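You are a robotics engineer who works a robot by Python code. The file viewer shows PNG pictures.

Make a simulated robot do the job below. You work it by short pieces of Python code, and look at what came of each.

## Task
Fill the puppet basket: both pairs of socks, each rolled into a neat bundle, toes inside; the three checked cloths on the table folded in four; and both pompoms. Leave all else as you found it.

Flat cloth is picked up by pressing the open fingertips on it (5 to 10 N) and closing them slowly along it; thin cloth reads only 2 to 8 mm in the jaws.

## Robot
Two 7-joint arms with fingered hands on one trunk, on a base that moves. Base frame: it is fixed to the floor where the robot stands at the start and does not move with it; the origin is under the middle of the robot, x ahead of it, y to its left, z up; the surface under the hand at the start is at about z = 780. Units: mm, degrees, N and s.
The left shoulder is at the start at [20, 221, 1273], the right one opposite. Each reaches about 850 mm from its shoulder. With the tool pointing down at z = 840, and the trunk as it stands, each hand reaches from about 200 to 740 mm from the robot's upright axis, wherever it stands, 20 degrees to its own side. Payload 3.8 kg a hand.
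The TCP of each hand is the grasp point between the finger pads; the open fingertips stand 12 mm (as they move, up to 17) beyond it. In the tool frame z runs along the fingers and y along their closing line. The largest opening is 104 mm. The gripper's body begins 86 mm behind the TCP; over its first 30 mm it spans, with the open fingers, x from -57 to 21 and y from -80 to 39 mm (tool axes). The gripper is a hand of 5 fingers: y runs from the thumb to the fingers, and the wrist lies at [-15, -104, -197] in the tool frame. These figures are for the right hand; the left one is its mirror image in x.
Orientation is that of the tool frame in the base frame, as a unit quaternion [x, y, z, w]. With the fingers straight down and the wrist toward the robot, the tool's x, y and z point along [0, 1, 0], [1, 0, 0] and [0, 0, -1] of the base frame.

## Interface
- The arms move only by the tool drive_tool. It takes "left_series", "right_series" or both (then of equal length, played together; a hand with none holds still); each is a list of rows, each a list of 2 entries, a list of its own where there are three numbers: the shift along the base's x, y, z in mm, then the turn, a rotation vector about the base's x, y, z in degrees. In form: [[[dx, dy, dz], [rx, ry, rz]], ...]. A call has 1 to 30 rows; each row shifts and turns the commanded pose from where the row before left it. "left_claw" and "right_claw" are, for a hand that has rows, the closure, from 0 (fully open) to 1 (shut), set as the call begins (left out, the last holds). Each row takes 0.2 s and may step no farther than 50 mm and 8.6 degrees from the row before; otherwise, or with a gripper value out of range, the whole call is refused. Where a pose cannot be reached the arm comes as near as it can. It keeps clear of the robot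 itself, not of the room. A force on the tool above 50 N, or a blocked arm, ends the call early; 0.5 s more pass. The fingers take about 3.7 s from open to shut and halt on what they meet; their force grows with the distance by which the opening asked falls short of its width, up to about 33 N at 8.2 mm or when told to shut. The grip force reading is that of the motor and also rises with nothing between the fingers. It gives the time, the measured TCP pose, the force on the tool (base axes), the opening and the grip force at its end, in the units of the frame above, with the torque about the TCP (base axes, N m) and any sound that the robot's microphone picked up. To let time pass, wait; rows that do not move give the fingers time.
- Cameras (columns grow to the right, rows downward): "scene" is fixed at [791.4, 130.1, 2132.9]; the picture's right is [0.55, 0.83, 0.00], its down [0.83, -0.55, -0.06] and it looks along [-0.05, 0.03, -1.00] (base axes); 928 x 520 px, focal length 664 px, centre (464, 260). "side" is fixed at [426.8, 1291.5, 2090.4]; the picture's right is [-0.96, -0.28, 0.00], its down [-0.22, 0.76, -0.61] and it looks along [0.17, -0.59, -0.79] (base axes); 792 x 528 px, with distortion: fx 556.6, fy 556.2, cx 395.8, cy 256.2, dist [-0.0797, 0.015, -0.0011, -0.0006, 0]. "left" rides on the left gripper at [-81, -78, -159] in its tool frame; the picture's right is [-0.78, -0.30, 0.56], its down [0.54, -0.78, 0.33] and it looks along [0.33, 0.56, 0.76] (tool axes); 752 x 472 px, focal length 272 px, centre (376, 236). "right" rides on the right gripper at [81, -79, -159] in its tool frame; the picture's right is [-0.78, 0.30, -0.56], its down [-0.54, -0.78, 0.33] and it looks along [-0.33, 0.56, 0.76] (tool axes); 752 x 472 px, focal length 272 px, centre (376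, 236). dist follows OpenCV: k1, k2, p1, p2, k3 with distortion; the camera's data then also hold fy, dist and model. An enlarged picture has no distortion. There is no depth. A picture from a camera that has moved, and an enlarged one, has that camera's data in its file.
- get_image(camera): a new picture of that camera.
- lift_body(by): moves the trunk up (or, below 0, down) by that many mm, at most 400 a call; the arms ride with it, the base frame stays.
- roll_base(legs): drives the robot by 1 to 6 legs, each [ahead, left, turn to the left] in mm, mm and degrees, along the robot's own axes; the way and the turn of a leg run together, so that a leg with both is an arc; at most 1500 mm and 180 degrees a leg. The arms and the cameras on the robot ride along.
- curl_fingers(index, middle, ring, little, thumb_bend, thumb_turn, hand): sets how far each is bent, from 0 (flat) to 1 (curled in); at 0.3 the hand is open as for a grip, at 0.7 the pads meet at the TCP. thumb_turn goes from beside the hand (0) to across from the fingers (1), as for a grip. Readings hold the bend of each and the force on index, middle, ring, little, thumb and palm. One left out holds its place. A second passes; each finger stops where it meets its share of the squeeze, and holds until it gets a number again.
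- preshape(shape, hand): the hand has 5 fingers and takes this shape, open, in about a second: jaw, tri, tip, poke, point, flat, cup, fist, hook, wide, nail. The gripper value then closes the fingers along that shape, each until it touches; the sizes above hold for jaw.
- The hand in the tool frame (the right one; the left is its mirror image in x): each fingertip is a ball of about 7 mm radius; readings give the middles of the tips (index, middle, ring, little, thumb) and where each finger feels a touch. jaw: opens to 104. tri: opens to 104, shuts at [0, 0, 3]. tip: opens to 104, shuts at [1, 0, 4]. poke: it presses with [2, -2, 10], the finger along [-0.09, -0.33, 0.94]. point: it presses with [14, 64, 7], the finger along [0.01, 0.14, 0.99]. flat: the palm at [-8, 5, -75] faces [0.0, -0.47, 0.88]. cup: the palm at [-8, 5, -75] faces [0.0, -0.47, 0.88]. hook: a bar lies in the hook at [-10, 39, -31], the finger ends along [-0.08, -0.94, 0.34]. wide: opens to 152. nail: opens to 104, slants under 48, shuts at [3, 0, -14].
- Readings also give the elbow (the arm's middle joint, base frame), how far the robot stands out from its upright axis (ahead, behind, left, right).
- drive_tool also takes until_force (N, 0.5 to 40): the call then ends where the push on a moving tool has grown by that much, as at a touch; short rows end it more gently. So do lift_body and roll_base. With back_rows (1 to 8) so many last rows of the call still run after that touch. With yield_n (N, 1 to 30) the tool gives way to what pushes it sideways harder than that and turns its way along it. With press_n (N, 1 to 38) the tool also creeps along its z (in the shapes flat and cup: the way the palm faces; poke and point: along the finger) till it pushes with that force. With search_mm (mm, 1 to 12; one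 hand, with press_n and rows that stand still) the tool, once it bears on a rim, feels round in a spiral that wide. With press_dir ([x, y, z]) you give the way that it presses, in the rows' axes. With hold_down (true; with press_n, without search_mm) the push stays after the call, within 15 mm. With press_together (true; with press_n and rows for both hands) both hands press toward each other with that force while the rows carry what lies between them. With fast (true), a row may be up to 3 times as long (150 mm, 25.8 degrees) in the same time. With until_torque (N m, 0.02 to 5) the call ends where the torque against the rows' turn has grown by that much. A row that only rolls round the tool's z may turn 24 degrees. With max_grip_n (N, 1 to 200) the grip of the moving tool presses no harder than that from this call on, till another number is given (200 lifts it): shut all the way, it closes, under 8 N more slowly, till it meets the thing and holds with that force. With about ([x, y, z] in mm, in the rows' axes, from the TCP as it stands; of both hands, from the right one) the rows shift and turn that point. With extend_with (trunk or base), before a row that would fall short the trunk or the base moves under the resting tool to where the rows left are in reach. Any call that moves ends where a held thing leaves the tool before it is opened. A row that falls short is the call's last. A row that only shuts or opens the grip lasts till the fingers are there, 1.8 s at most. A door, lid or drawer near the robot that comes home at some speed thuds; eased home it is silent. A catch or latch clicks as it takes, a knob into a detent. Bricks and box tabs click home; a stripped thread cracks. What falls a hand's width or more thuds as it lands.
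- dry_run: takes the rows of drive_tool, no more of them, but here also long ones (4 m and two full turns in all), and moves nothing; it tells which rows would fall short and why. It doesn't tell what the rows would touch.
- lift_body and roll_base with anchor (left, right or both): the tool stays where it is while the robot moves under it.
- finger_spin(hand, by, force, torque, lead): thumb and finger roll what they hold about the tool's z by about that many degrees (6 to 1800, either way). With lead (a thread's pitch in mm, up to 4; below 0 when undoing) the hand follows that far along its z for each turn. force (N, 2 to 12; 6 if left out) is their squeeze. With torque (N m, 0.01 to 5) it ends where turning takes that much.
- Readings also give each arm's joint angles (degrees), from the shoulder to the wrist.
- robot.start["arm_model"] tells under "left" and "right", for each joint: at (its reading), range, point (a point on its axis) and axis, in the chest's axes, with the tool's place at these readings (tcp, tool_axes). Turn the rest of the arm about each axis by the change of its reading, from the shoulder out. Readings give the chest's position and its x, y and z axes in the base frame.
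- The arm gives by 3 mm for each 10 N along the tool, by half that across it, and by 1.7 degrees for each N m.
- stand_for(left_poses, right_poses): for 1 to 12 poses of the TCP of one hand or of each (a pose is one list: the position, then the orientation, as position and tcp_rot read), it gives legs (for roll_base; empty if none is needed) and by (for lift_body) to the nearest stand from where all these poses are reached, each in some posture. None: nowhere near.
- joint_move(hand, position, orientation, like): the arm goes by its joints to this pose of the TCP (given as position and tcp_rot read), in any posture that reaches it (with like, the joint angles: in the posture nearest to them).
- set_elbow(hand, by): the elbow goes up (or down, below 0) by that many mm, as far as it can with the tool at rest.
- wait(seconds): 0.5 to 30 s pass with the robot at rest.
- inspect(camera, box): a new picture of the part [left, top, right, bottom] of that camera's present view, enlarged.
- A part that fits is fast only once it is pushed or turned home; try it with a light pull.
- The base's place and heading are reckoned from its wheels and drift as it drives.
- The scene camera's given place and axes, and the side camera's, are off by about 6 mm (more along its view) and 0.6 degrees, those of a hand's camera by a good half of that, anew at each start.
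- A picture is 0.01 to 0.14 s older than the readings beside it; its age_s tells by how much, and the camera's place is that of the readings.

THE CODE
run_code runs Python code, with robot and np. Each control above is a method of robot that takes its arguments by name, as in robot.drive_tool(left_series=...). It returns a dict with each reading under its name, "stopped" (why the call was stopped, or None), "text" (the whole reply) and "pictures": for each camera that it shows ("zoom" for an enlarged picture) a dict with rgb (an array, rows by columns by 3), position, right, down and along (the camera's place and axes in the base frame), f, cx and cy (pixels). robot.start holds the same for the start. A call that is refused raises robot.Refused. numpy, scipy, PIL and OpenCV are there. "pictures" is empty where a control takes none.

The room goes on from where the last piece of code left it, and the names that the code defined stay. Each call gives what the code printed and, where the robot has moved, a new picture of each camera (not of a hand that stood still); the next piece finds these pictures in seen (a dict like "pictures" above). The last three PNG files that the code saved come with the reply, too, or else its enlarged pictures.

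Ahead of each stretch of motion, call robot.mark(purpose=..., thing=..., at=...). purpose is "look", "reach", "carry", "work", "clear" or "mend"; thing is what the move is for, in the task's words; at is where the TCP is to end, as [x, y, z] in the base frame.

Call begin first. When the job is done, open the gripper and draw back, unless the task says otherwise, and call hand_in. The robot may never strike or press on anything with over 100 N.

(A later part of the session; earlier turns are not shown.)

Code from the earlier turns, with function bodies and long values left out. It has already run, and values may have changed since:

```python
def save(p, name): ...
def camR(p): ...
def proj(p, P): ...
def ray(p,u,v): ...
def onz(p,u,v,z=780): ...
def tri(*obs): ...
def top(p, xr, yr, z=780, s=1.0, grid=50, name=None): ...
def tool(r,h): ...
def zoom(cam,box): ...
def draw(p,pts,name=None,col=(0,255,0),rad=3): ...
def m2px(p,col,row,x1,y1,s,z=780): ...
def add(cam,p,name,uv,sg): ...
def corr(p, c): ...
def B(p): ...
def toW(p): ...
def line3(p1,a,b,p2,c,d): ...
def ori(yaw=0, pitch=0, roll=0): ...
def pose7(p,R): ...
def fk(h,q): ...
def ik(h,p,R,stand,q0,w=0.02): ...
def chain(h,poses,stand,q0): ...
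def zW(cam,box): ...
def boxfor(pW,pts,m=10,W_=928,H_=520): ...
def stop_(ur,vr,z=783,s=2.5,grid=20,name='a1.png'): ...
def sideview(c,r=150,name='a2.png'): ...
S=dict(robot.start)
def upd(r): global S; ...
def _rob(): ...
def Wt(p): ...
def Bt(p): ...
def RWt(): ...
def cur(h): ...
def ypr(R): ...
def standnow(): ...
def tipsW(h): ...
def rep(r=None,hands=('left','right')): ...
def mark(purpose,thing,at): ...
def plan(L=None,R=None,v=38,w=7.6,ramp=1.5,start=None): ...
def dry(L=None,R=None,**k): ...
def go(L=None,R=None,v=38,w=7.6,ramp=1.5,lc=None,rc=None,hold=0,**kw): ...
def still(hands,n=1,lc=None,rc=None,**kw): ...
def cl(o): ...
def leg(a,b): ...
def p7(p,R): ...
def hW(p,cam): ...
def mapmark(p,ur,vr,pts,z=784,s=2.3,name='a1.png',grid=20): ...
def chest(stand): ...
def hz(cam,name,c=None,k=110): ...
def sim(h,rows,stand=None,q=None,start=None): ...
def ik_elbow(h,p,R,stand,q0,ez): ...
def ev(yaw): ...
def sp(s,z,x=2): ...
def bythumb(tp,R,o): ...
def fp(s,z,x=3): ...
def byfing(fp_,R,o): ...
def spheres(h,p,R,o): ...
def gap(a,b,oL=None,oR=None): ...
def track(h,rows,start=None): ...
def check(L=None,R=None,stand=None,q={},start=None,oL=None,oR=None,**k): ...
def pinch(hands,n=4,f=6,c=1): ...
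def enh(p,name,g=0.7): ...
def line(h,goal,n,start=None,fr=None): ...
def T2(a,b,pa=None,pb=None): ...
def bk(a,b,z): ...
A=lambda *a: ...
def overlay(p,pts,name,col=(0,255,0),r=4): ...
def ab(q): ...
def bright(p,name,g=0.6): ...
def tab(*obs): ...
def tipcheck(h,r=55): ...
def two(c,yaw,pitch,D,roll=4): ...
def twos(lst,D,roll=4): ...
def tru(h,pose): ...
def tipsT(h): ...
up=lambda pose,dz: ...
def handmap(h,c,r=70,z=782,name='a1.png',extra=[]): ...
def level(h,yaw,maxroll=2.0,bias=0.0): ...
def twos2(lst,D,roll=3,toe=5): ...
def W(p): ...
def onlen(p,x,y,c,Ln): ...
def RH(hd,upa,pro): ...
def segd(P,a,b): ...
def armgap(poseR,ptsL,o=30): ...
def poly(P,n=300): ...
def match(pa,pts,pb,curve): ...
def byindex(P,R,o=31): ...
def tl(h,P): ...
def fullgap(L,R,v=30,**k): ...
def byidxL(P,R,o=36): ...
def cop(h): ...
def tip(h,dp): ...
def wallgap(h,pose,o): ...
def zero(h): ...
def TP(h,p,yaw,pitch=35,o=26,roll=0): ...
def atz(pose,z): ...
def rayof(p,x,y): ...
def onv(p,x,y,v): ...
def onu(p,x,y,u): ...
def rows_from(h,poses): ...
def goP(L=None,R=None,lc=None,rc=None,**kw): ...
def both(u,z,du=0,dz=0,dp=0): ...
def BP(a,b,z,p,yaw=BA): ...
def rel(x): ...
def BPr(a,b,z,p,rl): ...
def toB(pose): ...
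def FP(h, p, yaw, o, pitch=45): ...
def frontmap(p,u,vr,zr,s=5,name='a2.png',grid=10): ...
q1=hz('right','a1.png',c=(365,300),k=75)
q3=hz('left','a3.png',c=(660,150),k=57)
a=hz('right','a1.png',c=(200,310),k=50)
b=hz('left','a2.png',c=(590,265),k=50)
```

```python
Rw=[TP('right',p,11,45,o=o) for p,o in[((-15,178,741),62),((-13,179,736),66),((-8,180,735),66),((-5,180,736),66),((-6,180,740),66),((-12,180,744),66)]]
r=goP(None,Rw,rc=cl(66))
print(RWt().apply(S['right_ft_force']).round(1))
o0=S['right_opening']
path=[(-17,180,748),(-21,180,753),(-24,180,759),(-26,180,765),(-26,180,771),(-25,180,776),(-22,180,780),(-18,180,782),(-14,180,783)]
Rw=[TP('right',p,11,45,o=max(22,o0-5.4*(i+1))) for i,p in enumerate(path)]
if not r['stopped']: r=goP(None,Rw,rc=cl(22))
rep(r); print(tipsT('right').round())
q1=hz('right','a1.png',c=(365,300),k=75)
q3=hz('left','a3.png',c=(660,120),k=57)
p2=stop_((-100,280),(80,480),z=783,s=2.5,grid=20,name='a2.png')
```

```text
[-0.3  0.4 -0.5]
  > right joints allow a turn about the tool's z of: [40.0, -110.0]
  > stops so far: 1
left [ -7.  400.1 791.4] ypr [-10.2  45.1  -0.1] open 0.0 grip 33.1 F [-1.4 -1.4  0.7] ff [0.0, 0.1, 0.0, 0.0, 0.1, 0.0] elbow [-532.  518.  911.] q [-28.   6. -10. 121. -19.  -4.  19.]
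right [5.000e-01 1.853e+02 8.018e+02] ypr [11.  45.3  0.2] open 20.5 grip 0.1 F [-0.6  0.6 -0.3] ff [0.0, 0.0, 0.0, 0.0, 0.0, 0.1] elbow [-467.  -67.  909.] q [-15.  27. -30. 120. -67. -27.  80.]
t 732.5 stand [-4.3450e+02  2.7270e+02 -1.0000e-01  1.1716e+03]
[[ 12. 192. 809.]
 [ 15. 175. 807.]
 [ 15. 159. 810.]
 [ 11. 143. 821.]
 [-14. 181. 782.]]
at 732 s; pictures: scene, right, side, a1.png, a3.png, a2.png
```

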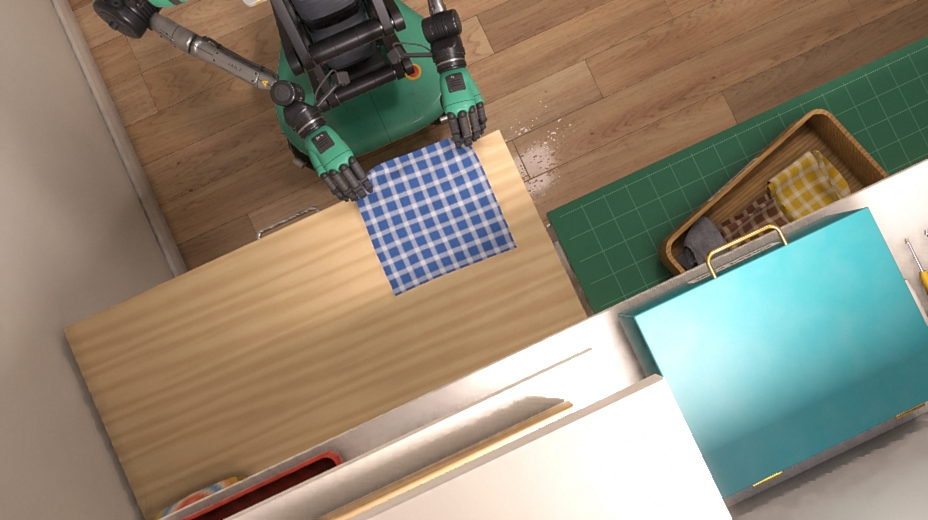

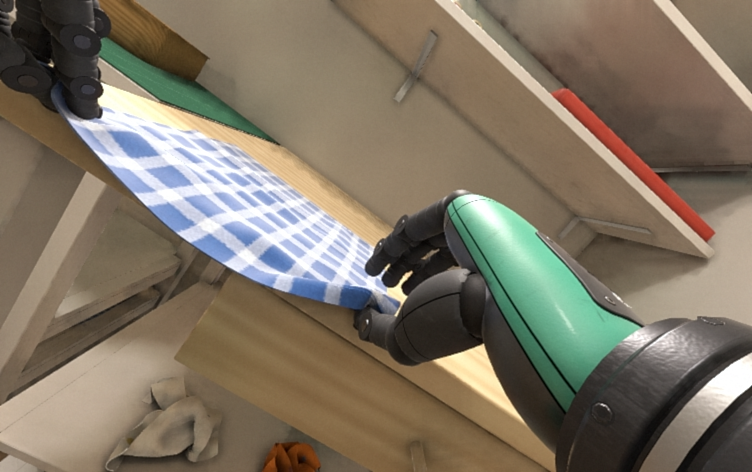

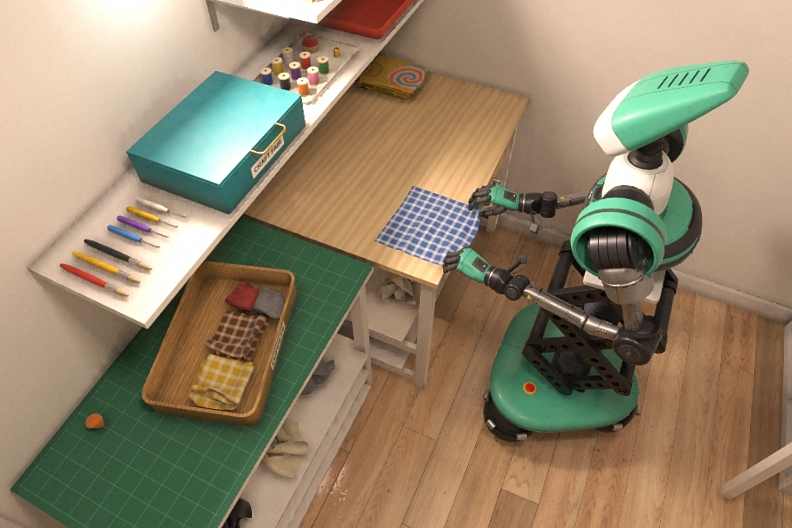

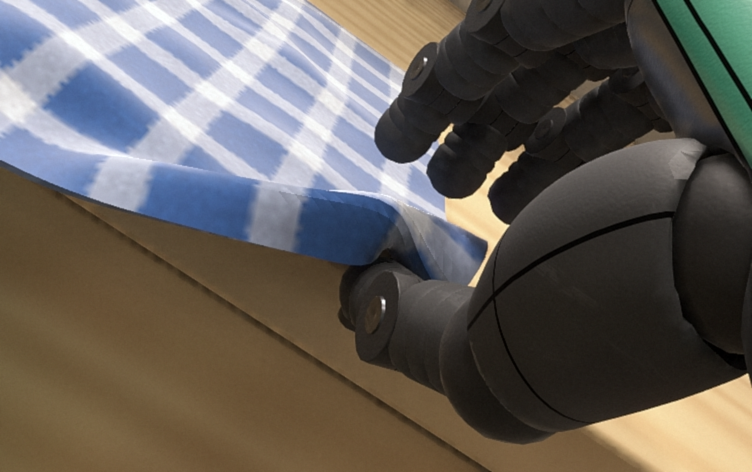

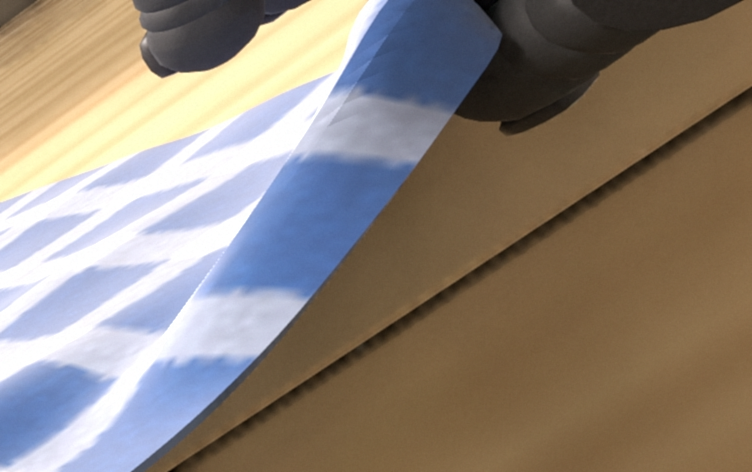

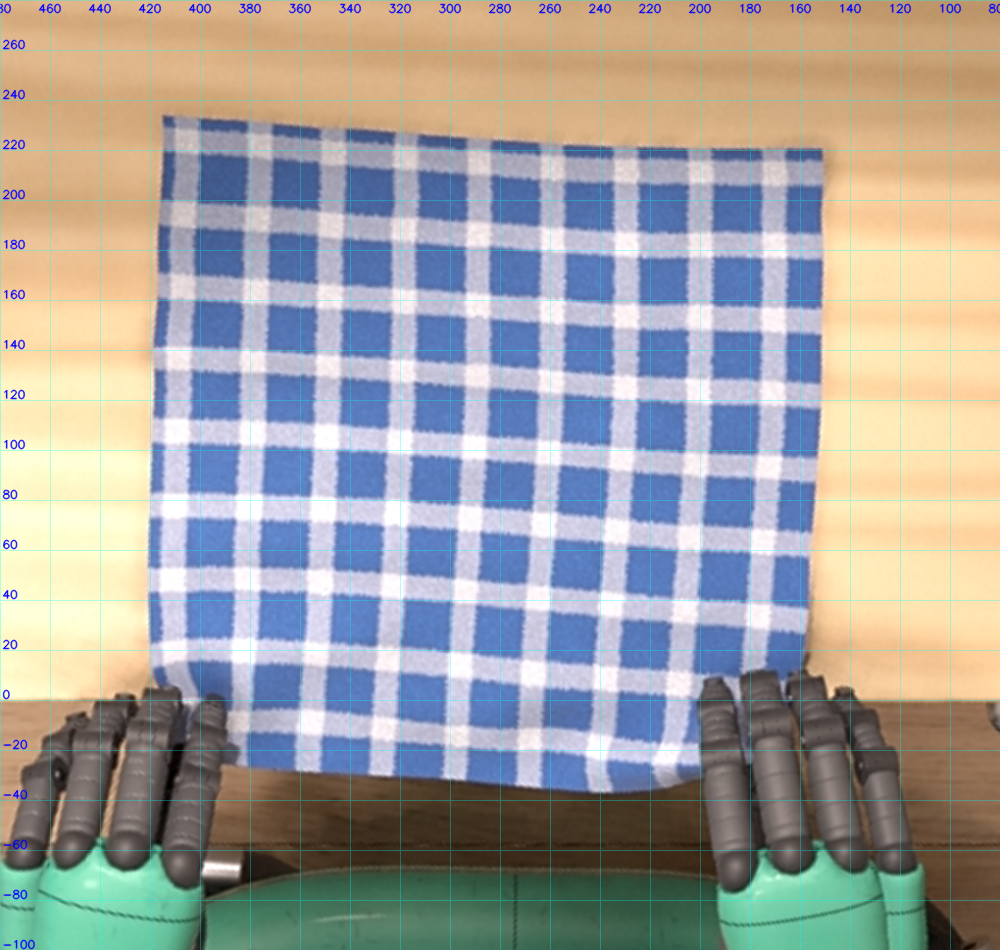

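```python
Rw=[TP('right',p,11,45,o=o) for p,o in[((-13,180,784),16),((-13,180,784),10.5),((-13,180,784),5),((-13,180,784),0),((-13,180,784),0),((-13,180,784),0),((-13,180,784),0)]]
r=goP(None,Rw,rc=1,max_grip_n=200)
rep(r); print(tipsT('right').round())
q1=hz('right','a1.png',c=(365,300),k=75)
p2=stop_((-100,280),(80,480),z=783,s=2.5,grid=20,name='a2.png')
def foldway(vl,vr,ul,ur,pe=5):
    L=[];R=[]
    for (u,z,p),fr in zip([(2,828,38),(32,870,26),(72,893,15),(101,888,10),(131,868,pe),(157,845,pe),(177,824,pe),(192,808,pe)],np.linspace(0.1,0.95,8)):
        L.append((np.array([u+fr*(ul-204),400+fr*(vl-400),z]),ori(-10,p,0)))
        s=np.sin(np.pi*np.clip((u+7)/211,0,1))**0.7
        R.append((np.array([u+fr*(ur-204),183+fr*(vr-183),z-9*s]),ori(11,p,0)))
    return L,R
Lw,Rw=foldway(397,178,213,190)
for stn in[None,(-434.5,272.7,0,1214),(-400,272.7,0,1214),(-360,272.7,0,1214)]:
    print(stn); print(check(Lw,Rw,stand=stn,v=24))
```

```text
> right joints allow a turn about the tool's z of: [40.0, -120.0]
  > stops so far: 1
left [ -7.2 400.1 791.4] ypr [-10.2  45.1  -0.1] open 0.0 grip 33.1 F [-1.1 -1.5  0.6] ff [0.0, 0.0, 0.1, 0.0, 0.0, 0.0] elbow [-532.  518.  911.] q [-28.   6. -10. 121. -19.  -4.  19.]
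right [ -6.7 182.8 795.5] ypr [10.5 45.2  0.2] open 0.0 grip 32.5 F [-0.4  0.5  0. ] ff [0.1, 0.0, 0.1, 0.0, 0.0, 0.0] elbow [-476.  -65.  911.] q [-16.  26. -30. 120. -71. -27.  83.]
t 734.1 stand [-4.3450e+02  2.7270e+02 -1.0000e-01  1.1716e+03]
[[ -4. 188. 792.]
 [ -2. 169. 790.]
 [ -5. 154. 791.]
 [-10. 136. 802.]
 [-12. 181. 787.]]
None
left 14 rows err 0.0 0.0 elbow v min 512.0 z min 880.0 wrist v min 433.0 z min 870.0 cam z min 860.0   
   q min [-28.   5. -15.  83. -19. -81.   6.] max [ 34.  14. -10. 134.   8.  -7.  19.] end [ 34.   5. -15.  83.   8. -66.   6.]
right 14 rows err 0.0 0.0 elbow v min -112.0 z min 914.0 wrist v min 129.0 z min 872.0 cam z min 862.0   
   q min [-16.  20. -38.  87. -65. -76.  26.] max [ 40.  37. -31. 132.  18. -29.  78.] end [ 40.  20. -38.  87.  18. -64.  26.]
hand gap 46
True
(-434.5, 272.7, 0, 1214)
left 14 rows err 0.0 0.0 elbow v min 511.0 z min 923.0 wrist v min 433.0 z min 870.0 cam z min 860.0   
   q min [-27.   4. -17.  74. -20. -73.   6.] max [ 33.  14.  -9. 126.   9.  -1.  19.] end [ 33.   5. -17.  74.   9. -58.   6.]
right 14 rows err 0.0 0.0 elbow v min -110.0 z min 948.0 wrist v min 129.0 z min 872.0 cam z min 862.0   
   q min [-16.  20. -42.  78. -77. -69.  28.] max [ 39.  37. -30. 124.  18. -25.  90.] end [ 39.  20. -42.  78.  18. -56.  28.]
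hand gap 46
True
(-400, 272.7, 0, 1214)
left 14 rows err 0.0 0.0 elbow v min 506.0 z min 922.0 wrist v min 433.0 z min 870.0 cam z min 860.0   
   q min [-34.   3. -15.  84. -20. -75.   6.] max [ 26.  13.  -9. 131.   7.   2.  18.] end [ 26.   5. -15.  84.   7. -61.   6.]
right 14 rows err 0.0 0.0 elbow v min -118.0 z min 961.0 wrist v min 129.0 z min 872.0 cam z min 862.0   
   q min [-21.  22. -41.  88. -83. -71.  30.] max [ 33.  39. -32. 130.  15. -29.  95.] end [ 33.  22. -41.  88.  15. -59.  30.]
hand gap 46
True
(-360, 272.7, 0, 1214)
left 14 rows err 0.0 0.0 elbow v min 499.0 z min 920.0 wrist v min 433.0 z min 870.0 cam z min 860.0   
   q min [-42.   2. -14.  94. -21. -76.   5.] max [ 18.  12.  -8. 138.   4.   7.  16.] end [ 18.   5. -14.  94.   4. -64.   5.]
right 14 rows err 0.0 0.0 elbow v min -126.0 z min 967.0 wrist v min 129.0 z min 872.0 cam z min 862.0   
   q min [-26.  25. -39.  98. -89. -73.  32.] max [ 27.  41. -35. 136.  12. -34. 101.] end [ 27.  25. -39.  98.  12. -62.  32.]
hand gap 46
True
at 734 s; pictures: scene, right, side, a1.png, a2.png
```

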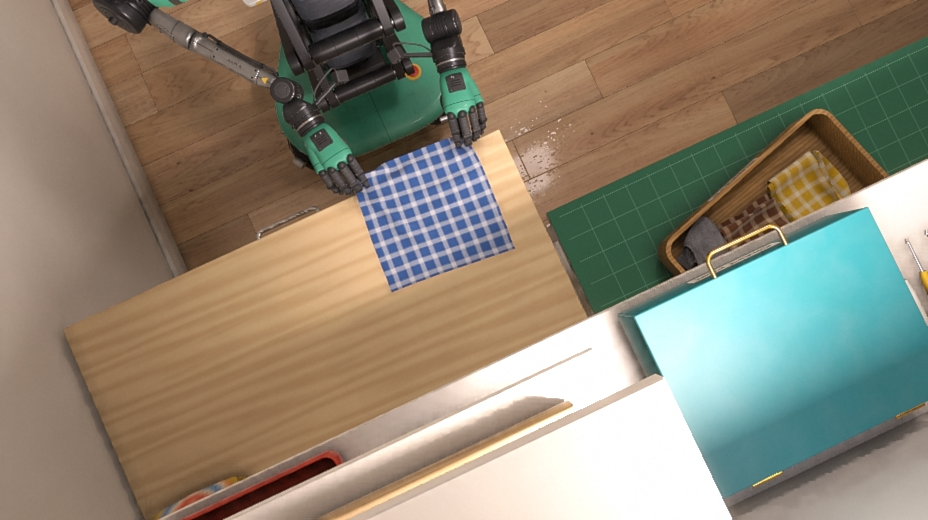

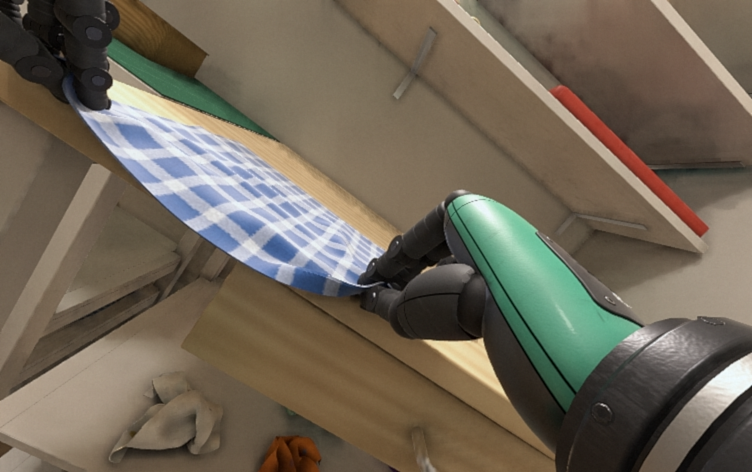

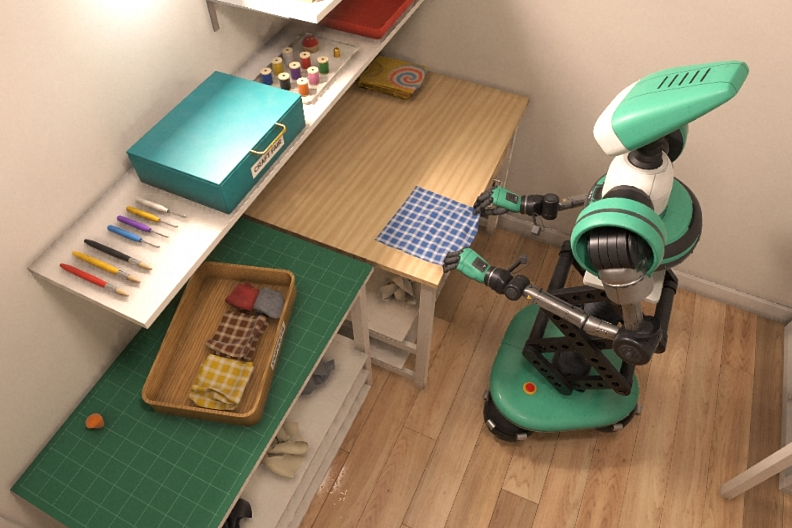

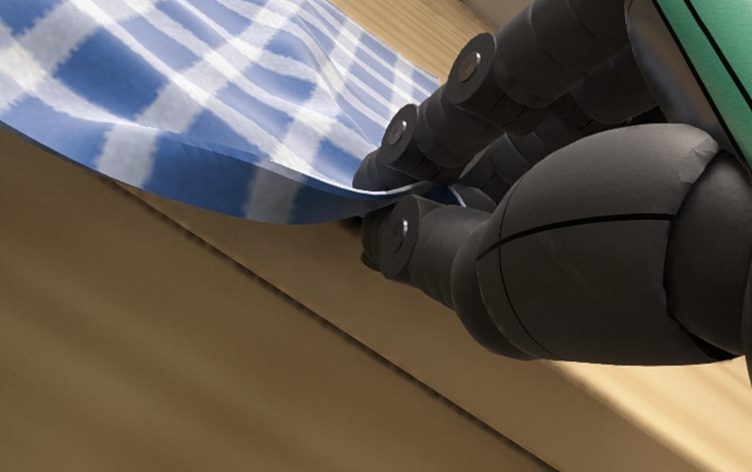

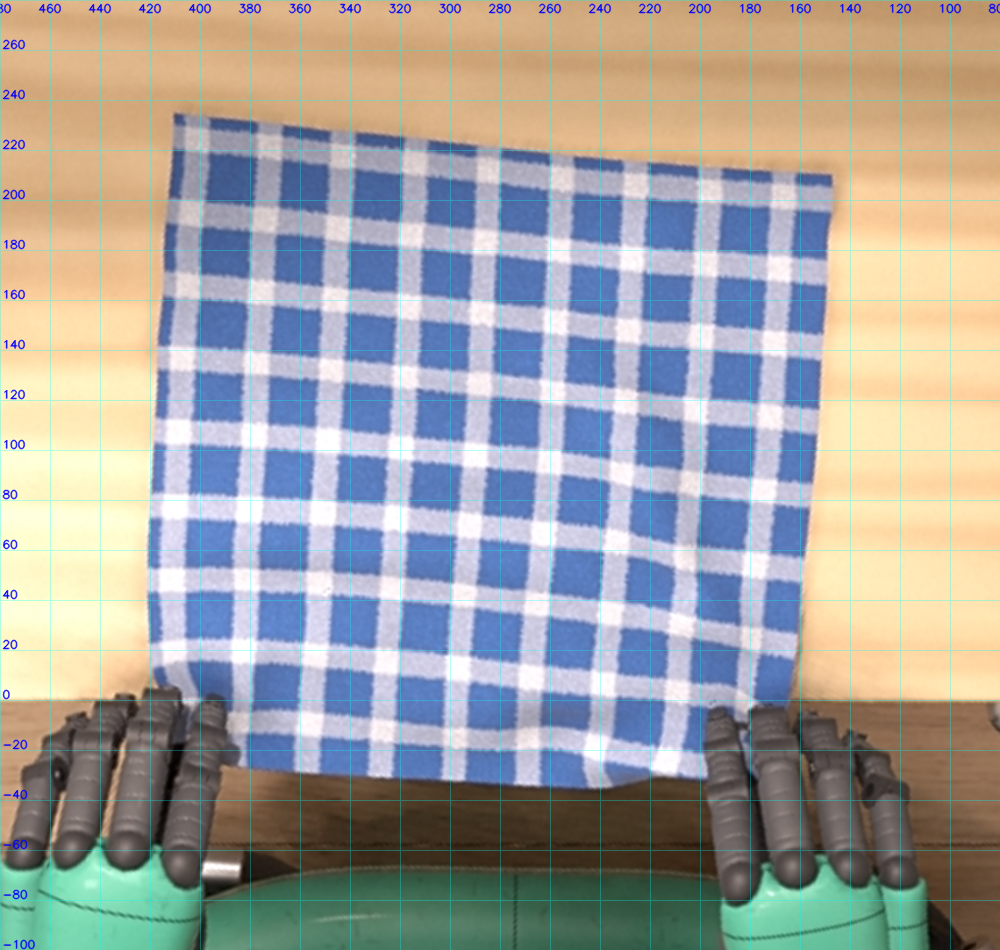

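```python
am=robot.start['arm_model']['left']
try: print([j['range'] for j in am['joints']])
except Exception as e: print(am)
def foldway(pe=6):
    L=[];R=[]
    for (u,z,p) in [(2,826,38),(32,868,28),(75,891,19),(105,887,13),(136,868,9),(162,845,pe),(183,824,pe),(197,810,pe)]:
        fr=(u+7)/217
        L.append((np.array([u,400-8*fr,z]),ori(-10-3*fr,p,0)))
        R.append((np.array([-7+(u+7)*173/217,182.5-8.5*fr,797+(z-795)*0.77]),ori(11-6*fr,p,0)))
    return L,R
Lw,Rw=foldway()
print(check(Lw,Rw,v=22)); dry(Lw,Rw,v=22)
```

```text
{'at': [33.33, 13.28, -23.41, 86.33, 10.34, -75.9, 22.17], 'range': [[-66.0, 170.0], [-23.0, 147.0], [-147.0, 147.0], [2.0, 144.0], [-164.0, 164.0], [-115.0, 115.0], [-172.0, 172.0]], 'point': [[39.7, 152.1, 0.2], [39.7, 221.2, 0.2], [86.6, 241.3, -71.0], [220.1, 276.8, -224.5], [323.5, 245.4, -210.0], [512.9, 162.6, -126.3], [547.5, 162.4, -169.0]], 'axis': [[0.0, -1.0, 0.0001], [0.8354, 0.0, 0.5497], [-0.535, -0.2297, 0.8131], [-0.216, -0.8932, -0.3944], [-0.8494, 0.3711, -0.3752], [-0.2989, -0.9243, -0.2374], [-0.6288, 0.0036, 0.7776]], 'slides': [False, False, False, False, False, False, False], 'tcp': [624.0, 147.0, -319.8], 'tool_axes': [[0.006, 1.0, 0.0002], [0.9994, -0.006, 0.0342], [0.0342, 0.0, -0.9994]]}
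left 15 rows err 0.0 0.0 elbow v min 520.0 z min 881.0 wrist v min 435.0 z min 869.0 cam z min 859.0   
   q min [-28.   7. -17.  84. -19. -76.   4.] max [ 34.  15. -10. 134.  11.  -7.  19.] end [ 34.   7. -17.  84.  11. -65.   4.]
right 15 rows err 0.0 0.0 elbow v min -108.0 z min 913.0 wrist v min 129.0 z min 871.0 cam z min 861.0   
   q min [-16.  20. -36.  94. -65. -75.  33.] max [ 35.  36. -30. 131.  11. -29.  78.] end [ 35.  20. -36.  94.  10. -68.  33.]
hand gap 46
True
dry 15 rows: every row is in reach
left fingertips at the last pose, as now bent (base frame): [[747.0, 256.0, 806.0], [754.0, 273.0, 805.0], [757.0, 290.0, 809.0], [762.0, 304.0, 821.0], [746.0, 267.0, 807.0]]
right fingertips at the last pose, as now bent (base frame): [[679.0, 61.0, 804.0], [676.0, 43.0, 804.0], [671.0, 27.0, 808.0], [671.0, 11.0, 821.0], [668.0, 54.0, 805.0]]
at 734 s; pictures: scene, side
```

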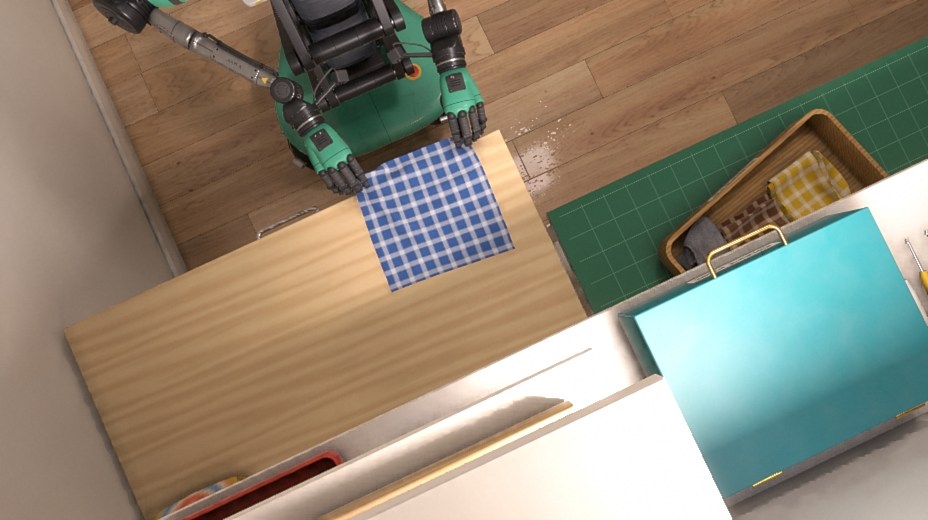

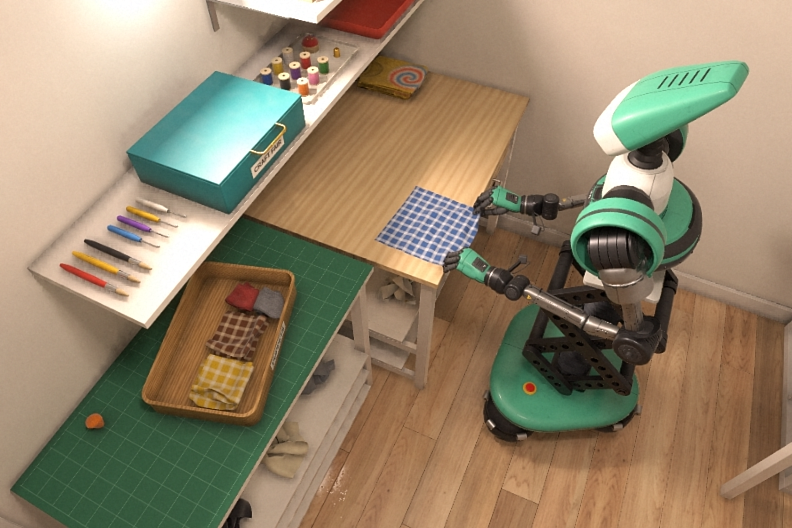

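```python
mark('work','blue checked cloth',Lw[-1][0])
r=go(Lw[:5],Rw[:5],v=22)
rep(r)
p2=stop_((-40,300),(80,480),z=783,s=2.5,grid=20,name='a2.png')
p3=sideview((130,290,810),150,'a3.png')
```

```text
> left joints allow a turn about the tool's z of: [190.0, -110.0]
  > right joints allow a turn about the tool's z of: [90.0, -210.0]
  > stops so far: 1
left [136.8 393.8 866.8] ypr [-11.8   8.6  -0.1] open 0.0 grip 32.9 F [-0.5 -0.1 -0.6] ff [0.1, 0.0, 0.0, 0.0, 0.0, 0.0] elbow [-266.  549.  908.] q [ 27.  13. -18. 106.  12. -75.  11.]
right [106.8 177.3 853.3] ypr [7.5 8.9 0.1] open 0.0 grip 33.0 F [-0.5  0.4 -0.3] ff [0.0, 0.0, 0.1, 0.0, 0.0, 0.0] elbow [-263.  -56.  927.] q [ 30.  25. -35. 110.  10. -74.  34.]
t 737.0 stand [-4.3450e+02  2.7270e+02 -1.0000e-01  1.1719e+03]
at 737 s; pictures: scene, right, left, side, a2.png, a3.png
```

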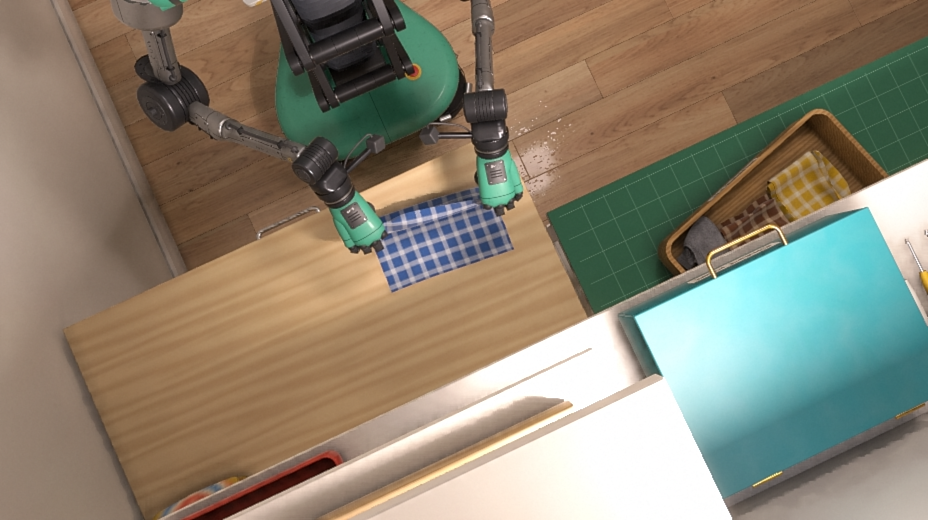

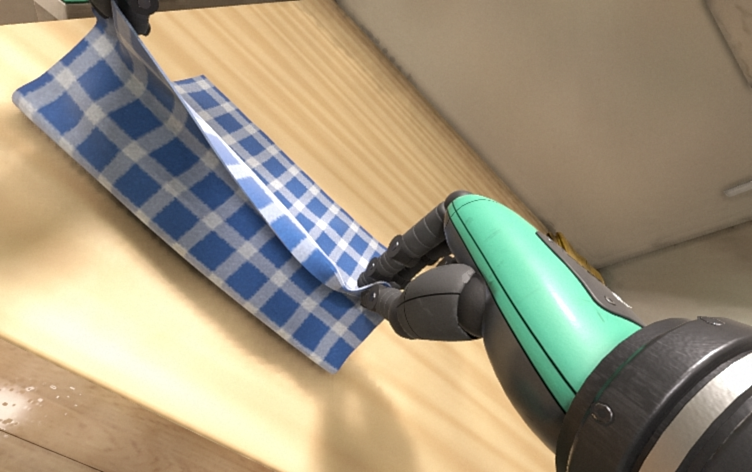

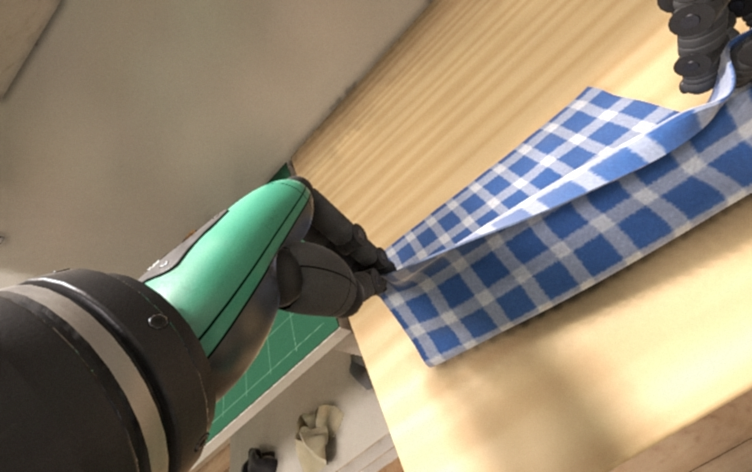

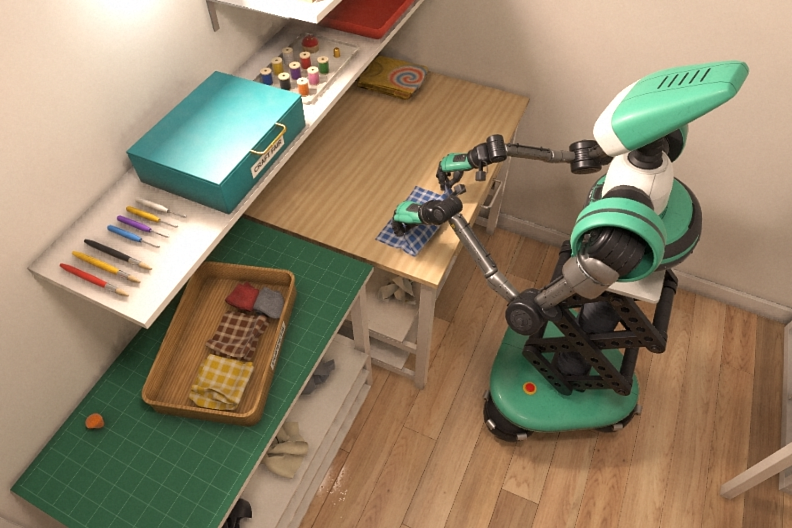

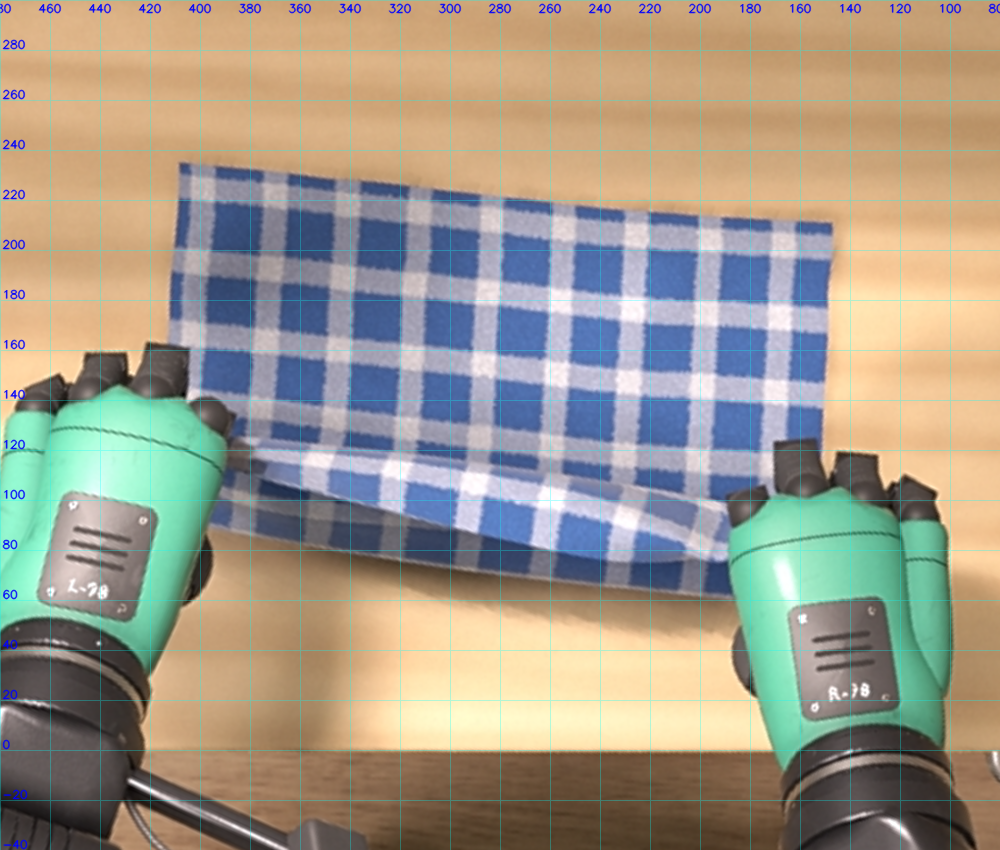

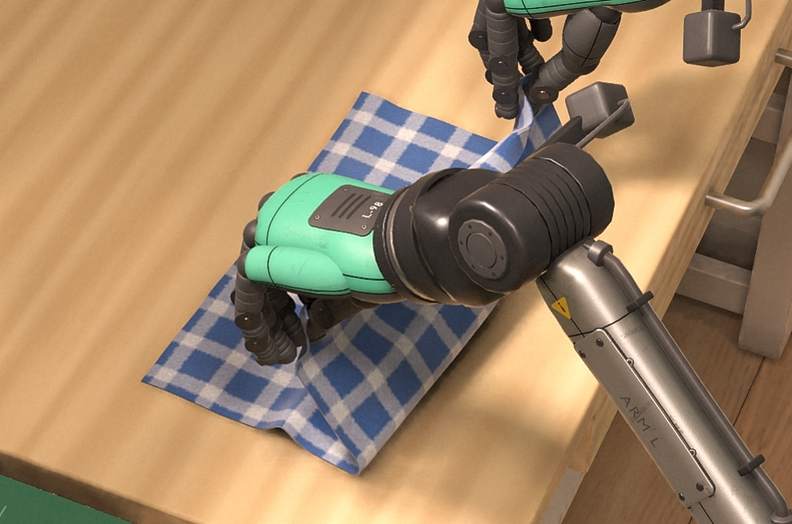

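```python
L2=[];R2=[]
for (u,z,p) in [(162,845,1),(183,824,-7),(199,808,-13)]:
    fr=(u+7)/217
    L2.append((np.array([u,400-10*fr,z]),ori(-10-3*fr,p,0)))
    R2.append((np.array([-7+(u+7)*173/217,182.5-9.5*fr,797+(z-795)*0.77]),ori(11-6*fr,p,0)))
ok=check(L2,R2,v=18); print(ok)
if ok:
    r=go(L2,R2,v=18)
    rep(r); print(tipsT('left').round(),tipsT('right').round())
    p2=stop_((-40,300),(80,480),z=783,s=2.5,grid=20,name='a2.png')
    p3=sideview((160,290,800),150,'a3.png')
```

```text
left 7 rows err 0.0 0.0 elbow v min 506.0 z min 909.0 wrist v min 418.0 z min 1024.0 cam z min 981.0   
   q min [ 27.   4. -21.  64.  12. -80.   4.] max [ 50.  13. -19. 105.  16. -76.  11.] end [ 50.   4. -21.  64.  16. -80.   4.]
right 7 rows err 0.0 0.0 elbow v min -55.0 z min 928.0 wrist v min 145.0 z min 1023.0 cam z min 980.0   
   q min [ 30.  13. -35.  78.  11. -83.  25.] max [ 47.  25. -35. 110.  22. -75.  34.] end [ 47.  13. -35.  78.  22. -83.  25.]
hand gap 29
True
  > left joints allow a turn about the tool's z of: [50.0, -70.0]
  > right joints allow a turn about the tool's z of: [80.0, -70.0]
  > stops so far: 1
left [198.7 391.2 808.4] ypr [-12.9 -12.7   0.1] open 0.0 grip 33.0 F [0.2 0.6 0. ] ff [0.0, 0.1, 0.0, 0.1, 0.0, 0.0] elbow [-163.  529.  987.] q [ 54.  10. -31.  63.  25. -77.  10.]
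right [157.1 173.2 806.8] ypr [  5.  -13.2  -0.4] open 0.0 grip 33.0 F [-0.3  0.5 -0.5] ff [0.0, 0.0, 0.0, 0.0, 0.0, 0.0] elbow [-184.    3.  965.] q [ 48.  13. -35.  76.  22. -83.  25.]
t 739.0 stand [-4.3450e+02  2.7270e+02 -1.0000e-01  1.1716e+03]
[[199. 384. 804.]
 [204. 401. 802.]
 [205. 418. 809.]
 [212. 432. 820.]
 [199. 393. 807.]] [[156. 178. 801.]
 [155. 160. 803.]
 [154. 144. 808.]
 [161. 128. 820.]
 [150. 171. 806.]]
at 739 s; pictures: scene, right, left, side, a2.png, a3.png
```

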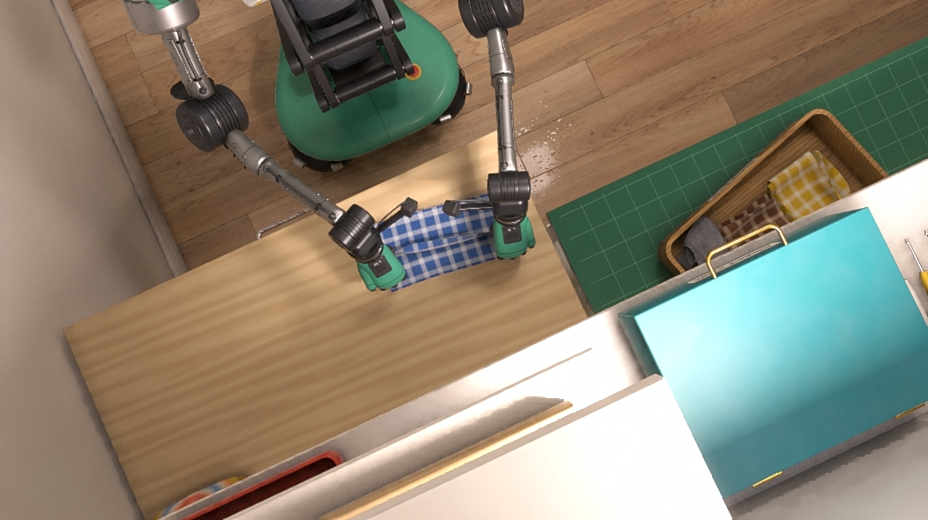

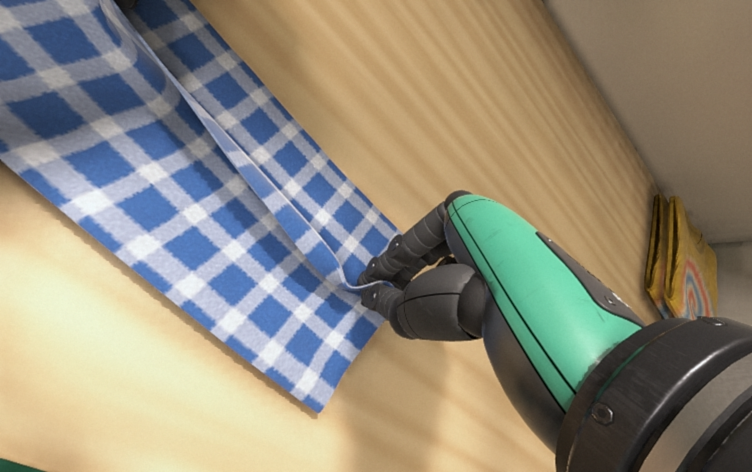

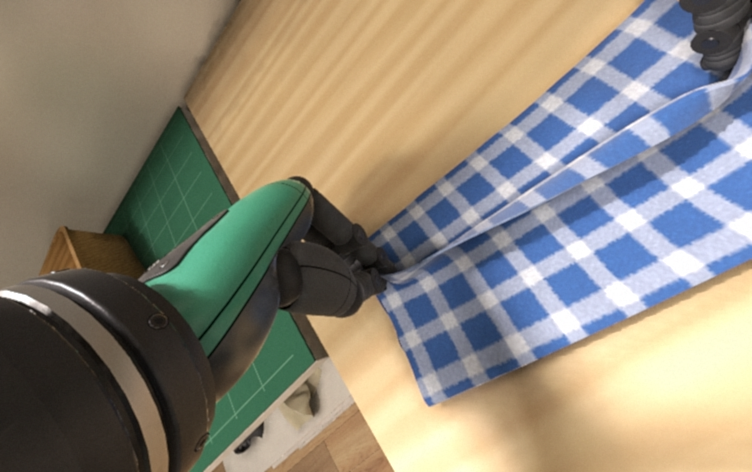

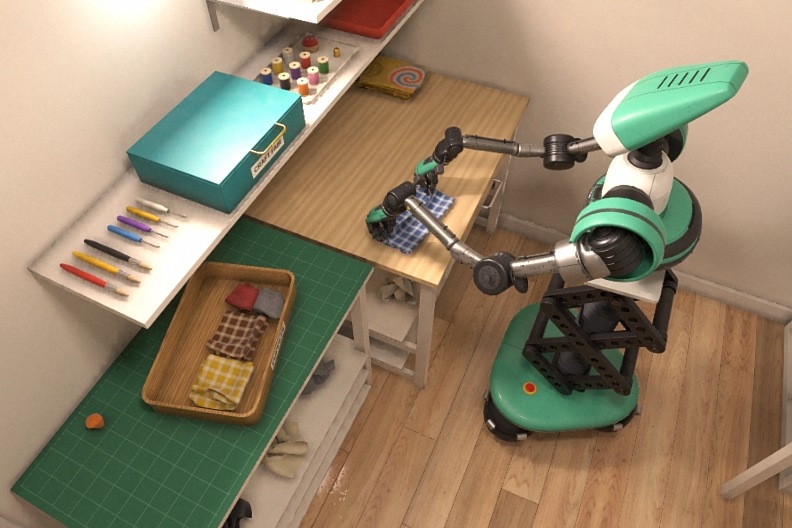

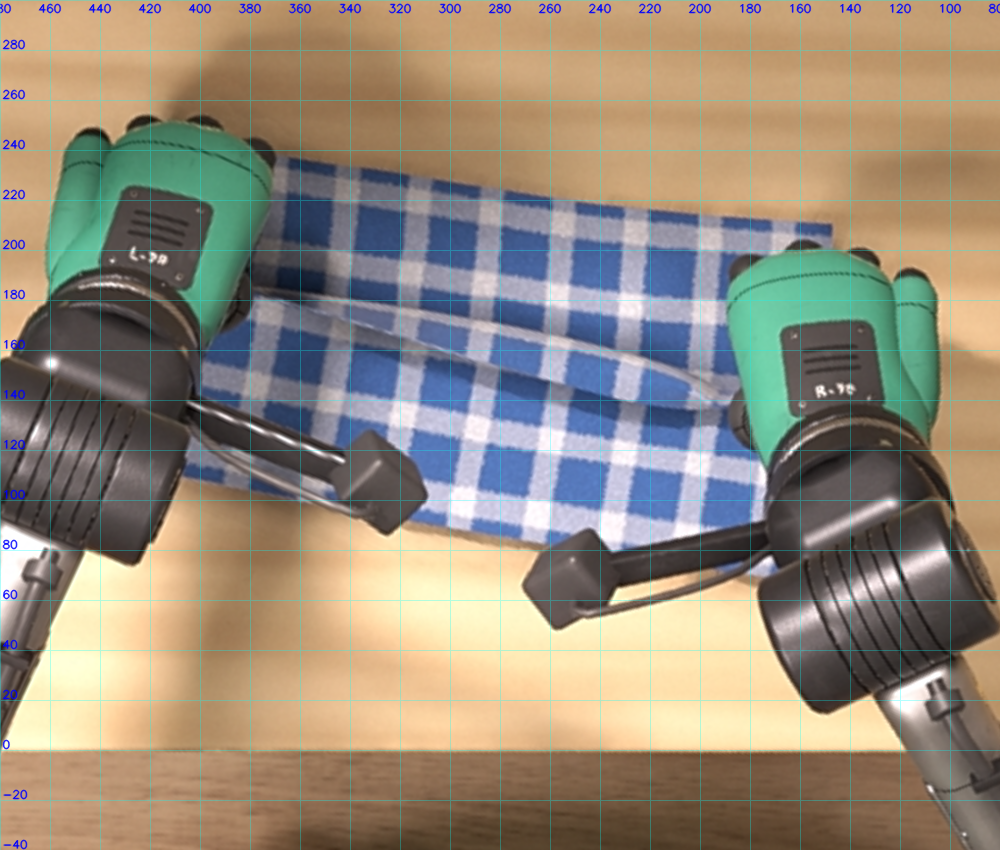

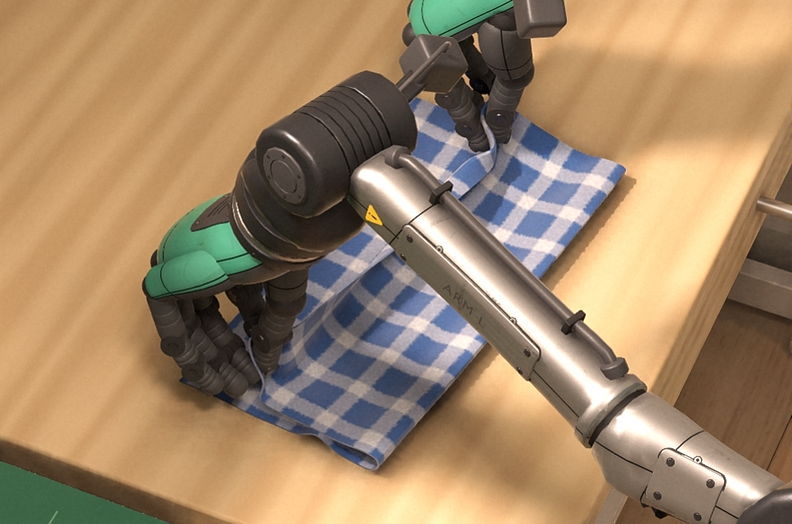

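```python
L3=[(np.array([217,390,802.]),ori(-13,-13,0))]; R3=[(np.array([185,171,801.]),ori(5,-13,0))]
ok=check(L3,R3,v=9); print(ok)
r=go(L3,R3,v=9)
rep(r); print(tipsT('left').round(),tipsT('right').round())
p2=stop_((40,300),(100,460),z=785,s=2.8,grid=20,name='a2.png')
pa=hW(robot.get_image(camera='right')['pictures']['right'],'right'); top(pa,(40,300),(100,460),785,2.8,20,'a1.png')
pb=hW(robot.get_image(camera='left')['pictures']['left'],'left'); top(pb,(40,300),(100,460),785,2.8,20,'a3.png')
```

```text
left 5 rows err 0.0 0.0 elbow v min 519.0 z min 985.0 wrist v min 418.0 z min 1018.0 cam z min 975.0   
   q min [ 53.   8. -31.  55.  25. -77.   8.] max [ 57.  10. -31.  64.  25. -74.  10.] end [ 57.   8. -31.  55.  25. -74.   8.]
right 5 rows err 0.0 0.0 elbow v min 2.0 z min 964.0 wrist v min 151.0 z min 1017.0 cam z min 974.0   
   q min [ 47.  11. -35.  68.  22. -83.  22.] max [ 51.  13. -35.  77.  22. -79.  25.] end [ 51.  11. -35.  68.  22. -79.  22.]
hand gap 27
True
  > left joints allow a turn about the tool's z of: [30.0, -60.0]
  > right joints allow a turn about the tool's z of: [60.0, -60.0]
  > stops so far: 1
left [217.5 389.8 801.6] ypr [-12.9 -13.2   0.2] open 0.0 grip 32.7 F [0.4 1.1 0. ] ff [0.0, 0.1, 0.0, 0.0, 0.0, 0.0] elbow [-148.  514. 1004.] q [ 58.   7. -31.  53.  25. -73.   7.]
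right [185.4 170.7 801. ] ypr [  5.2 -12.8   0.1] open 0.0 grip 33.1 F [-0.5  0.5 -0.2] ff [0.1, 0.0, 0.0, 0.0, 0.0, 0.0] elbow [-169.   16.  979.] q [ 52.  10. -35.  66.  22. -78.  22.]
t 740.5 stand [-4.3450e+02  2.7270e+02 -1.0000e-01  1.1716e+03]
[[218. 383. 797.]
 [223. 400. 795.]
 [224. 417. 802.]
 [231. 431. 813.]
 [218. 392. 801.]] [[184. 176. 795.]
 [184. 157. 797.]
 [183. 142. 802.]
 [189. 126. 814.]
 [178. 168. 800.]]
at 741 s; pictures: scene, right, left, side, a2.png, a1.png, a3.png
```

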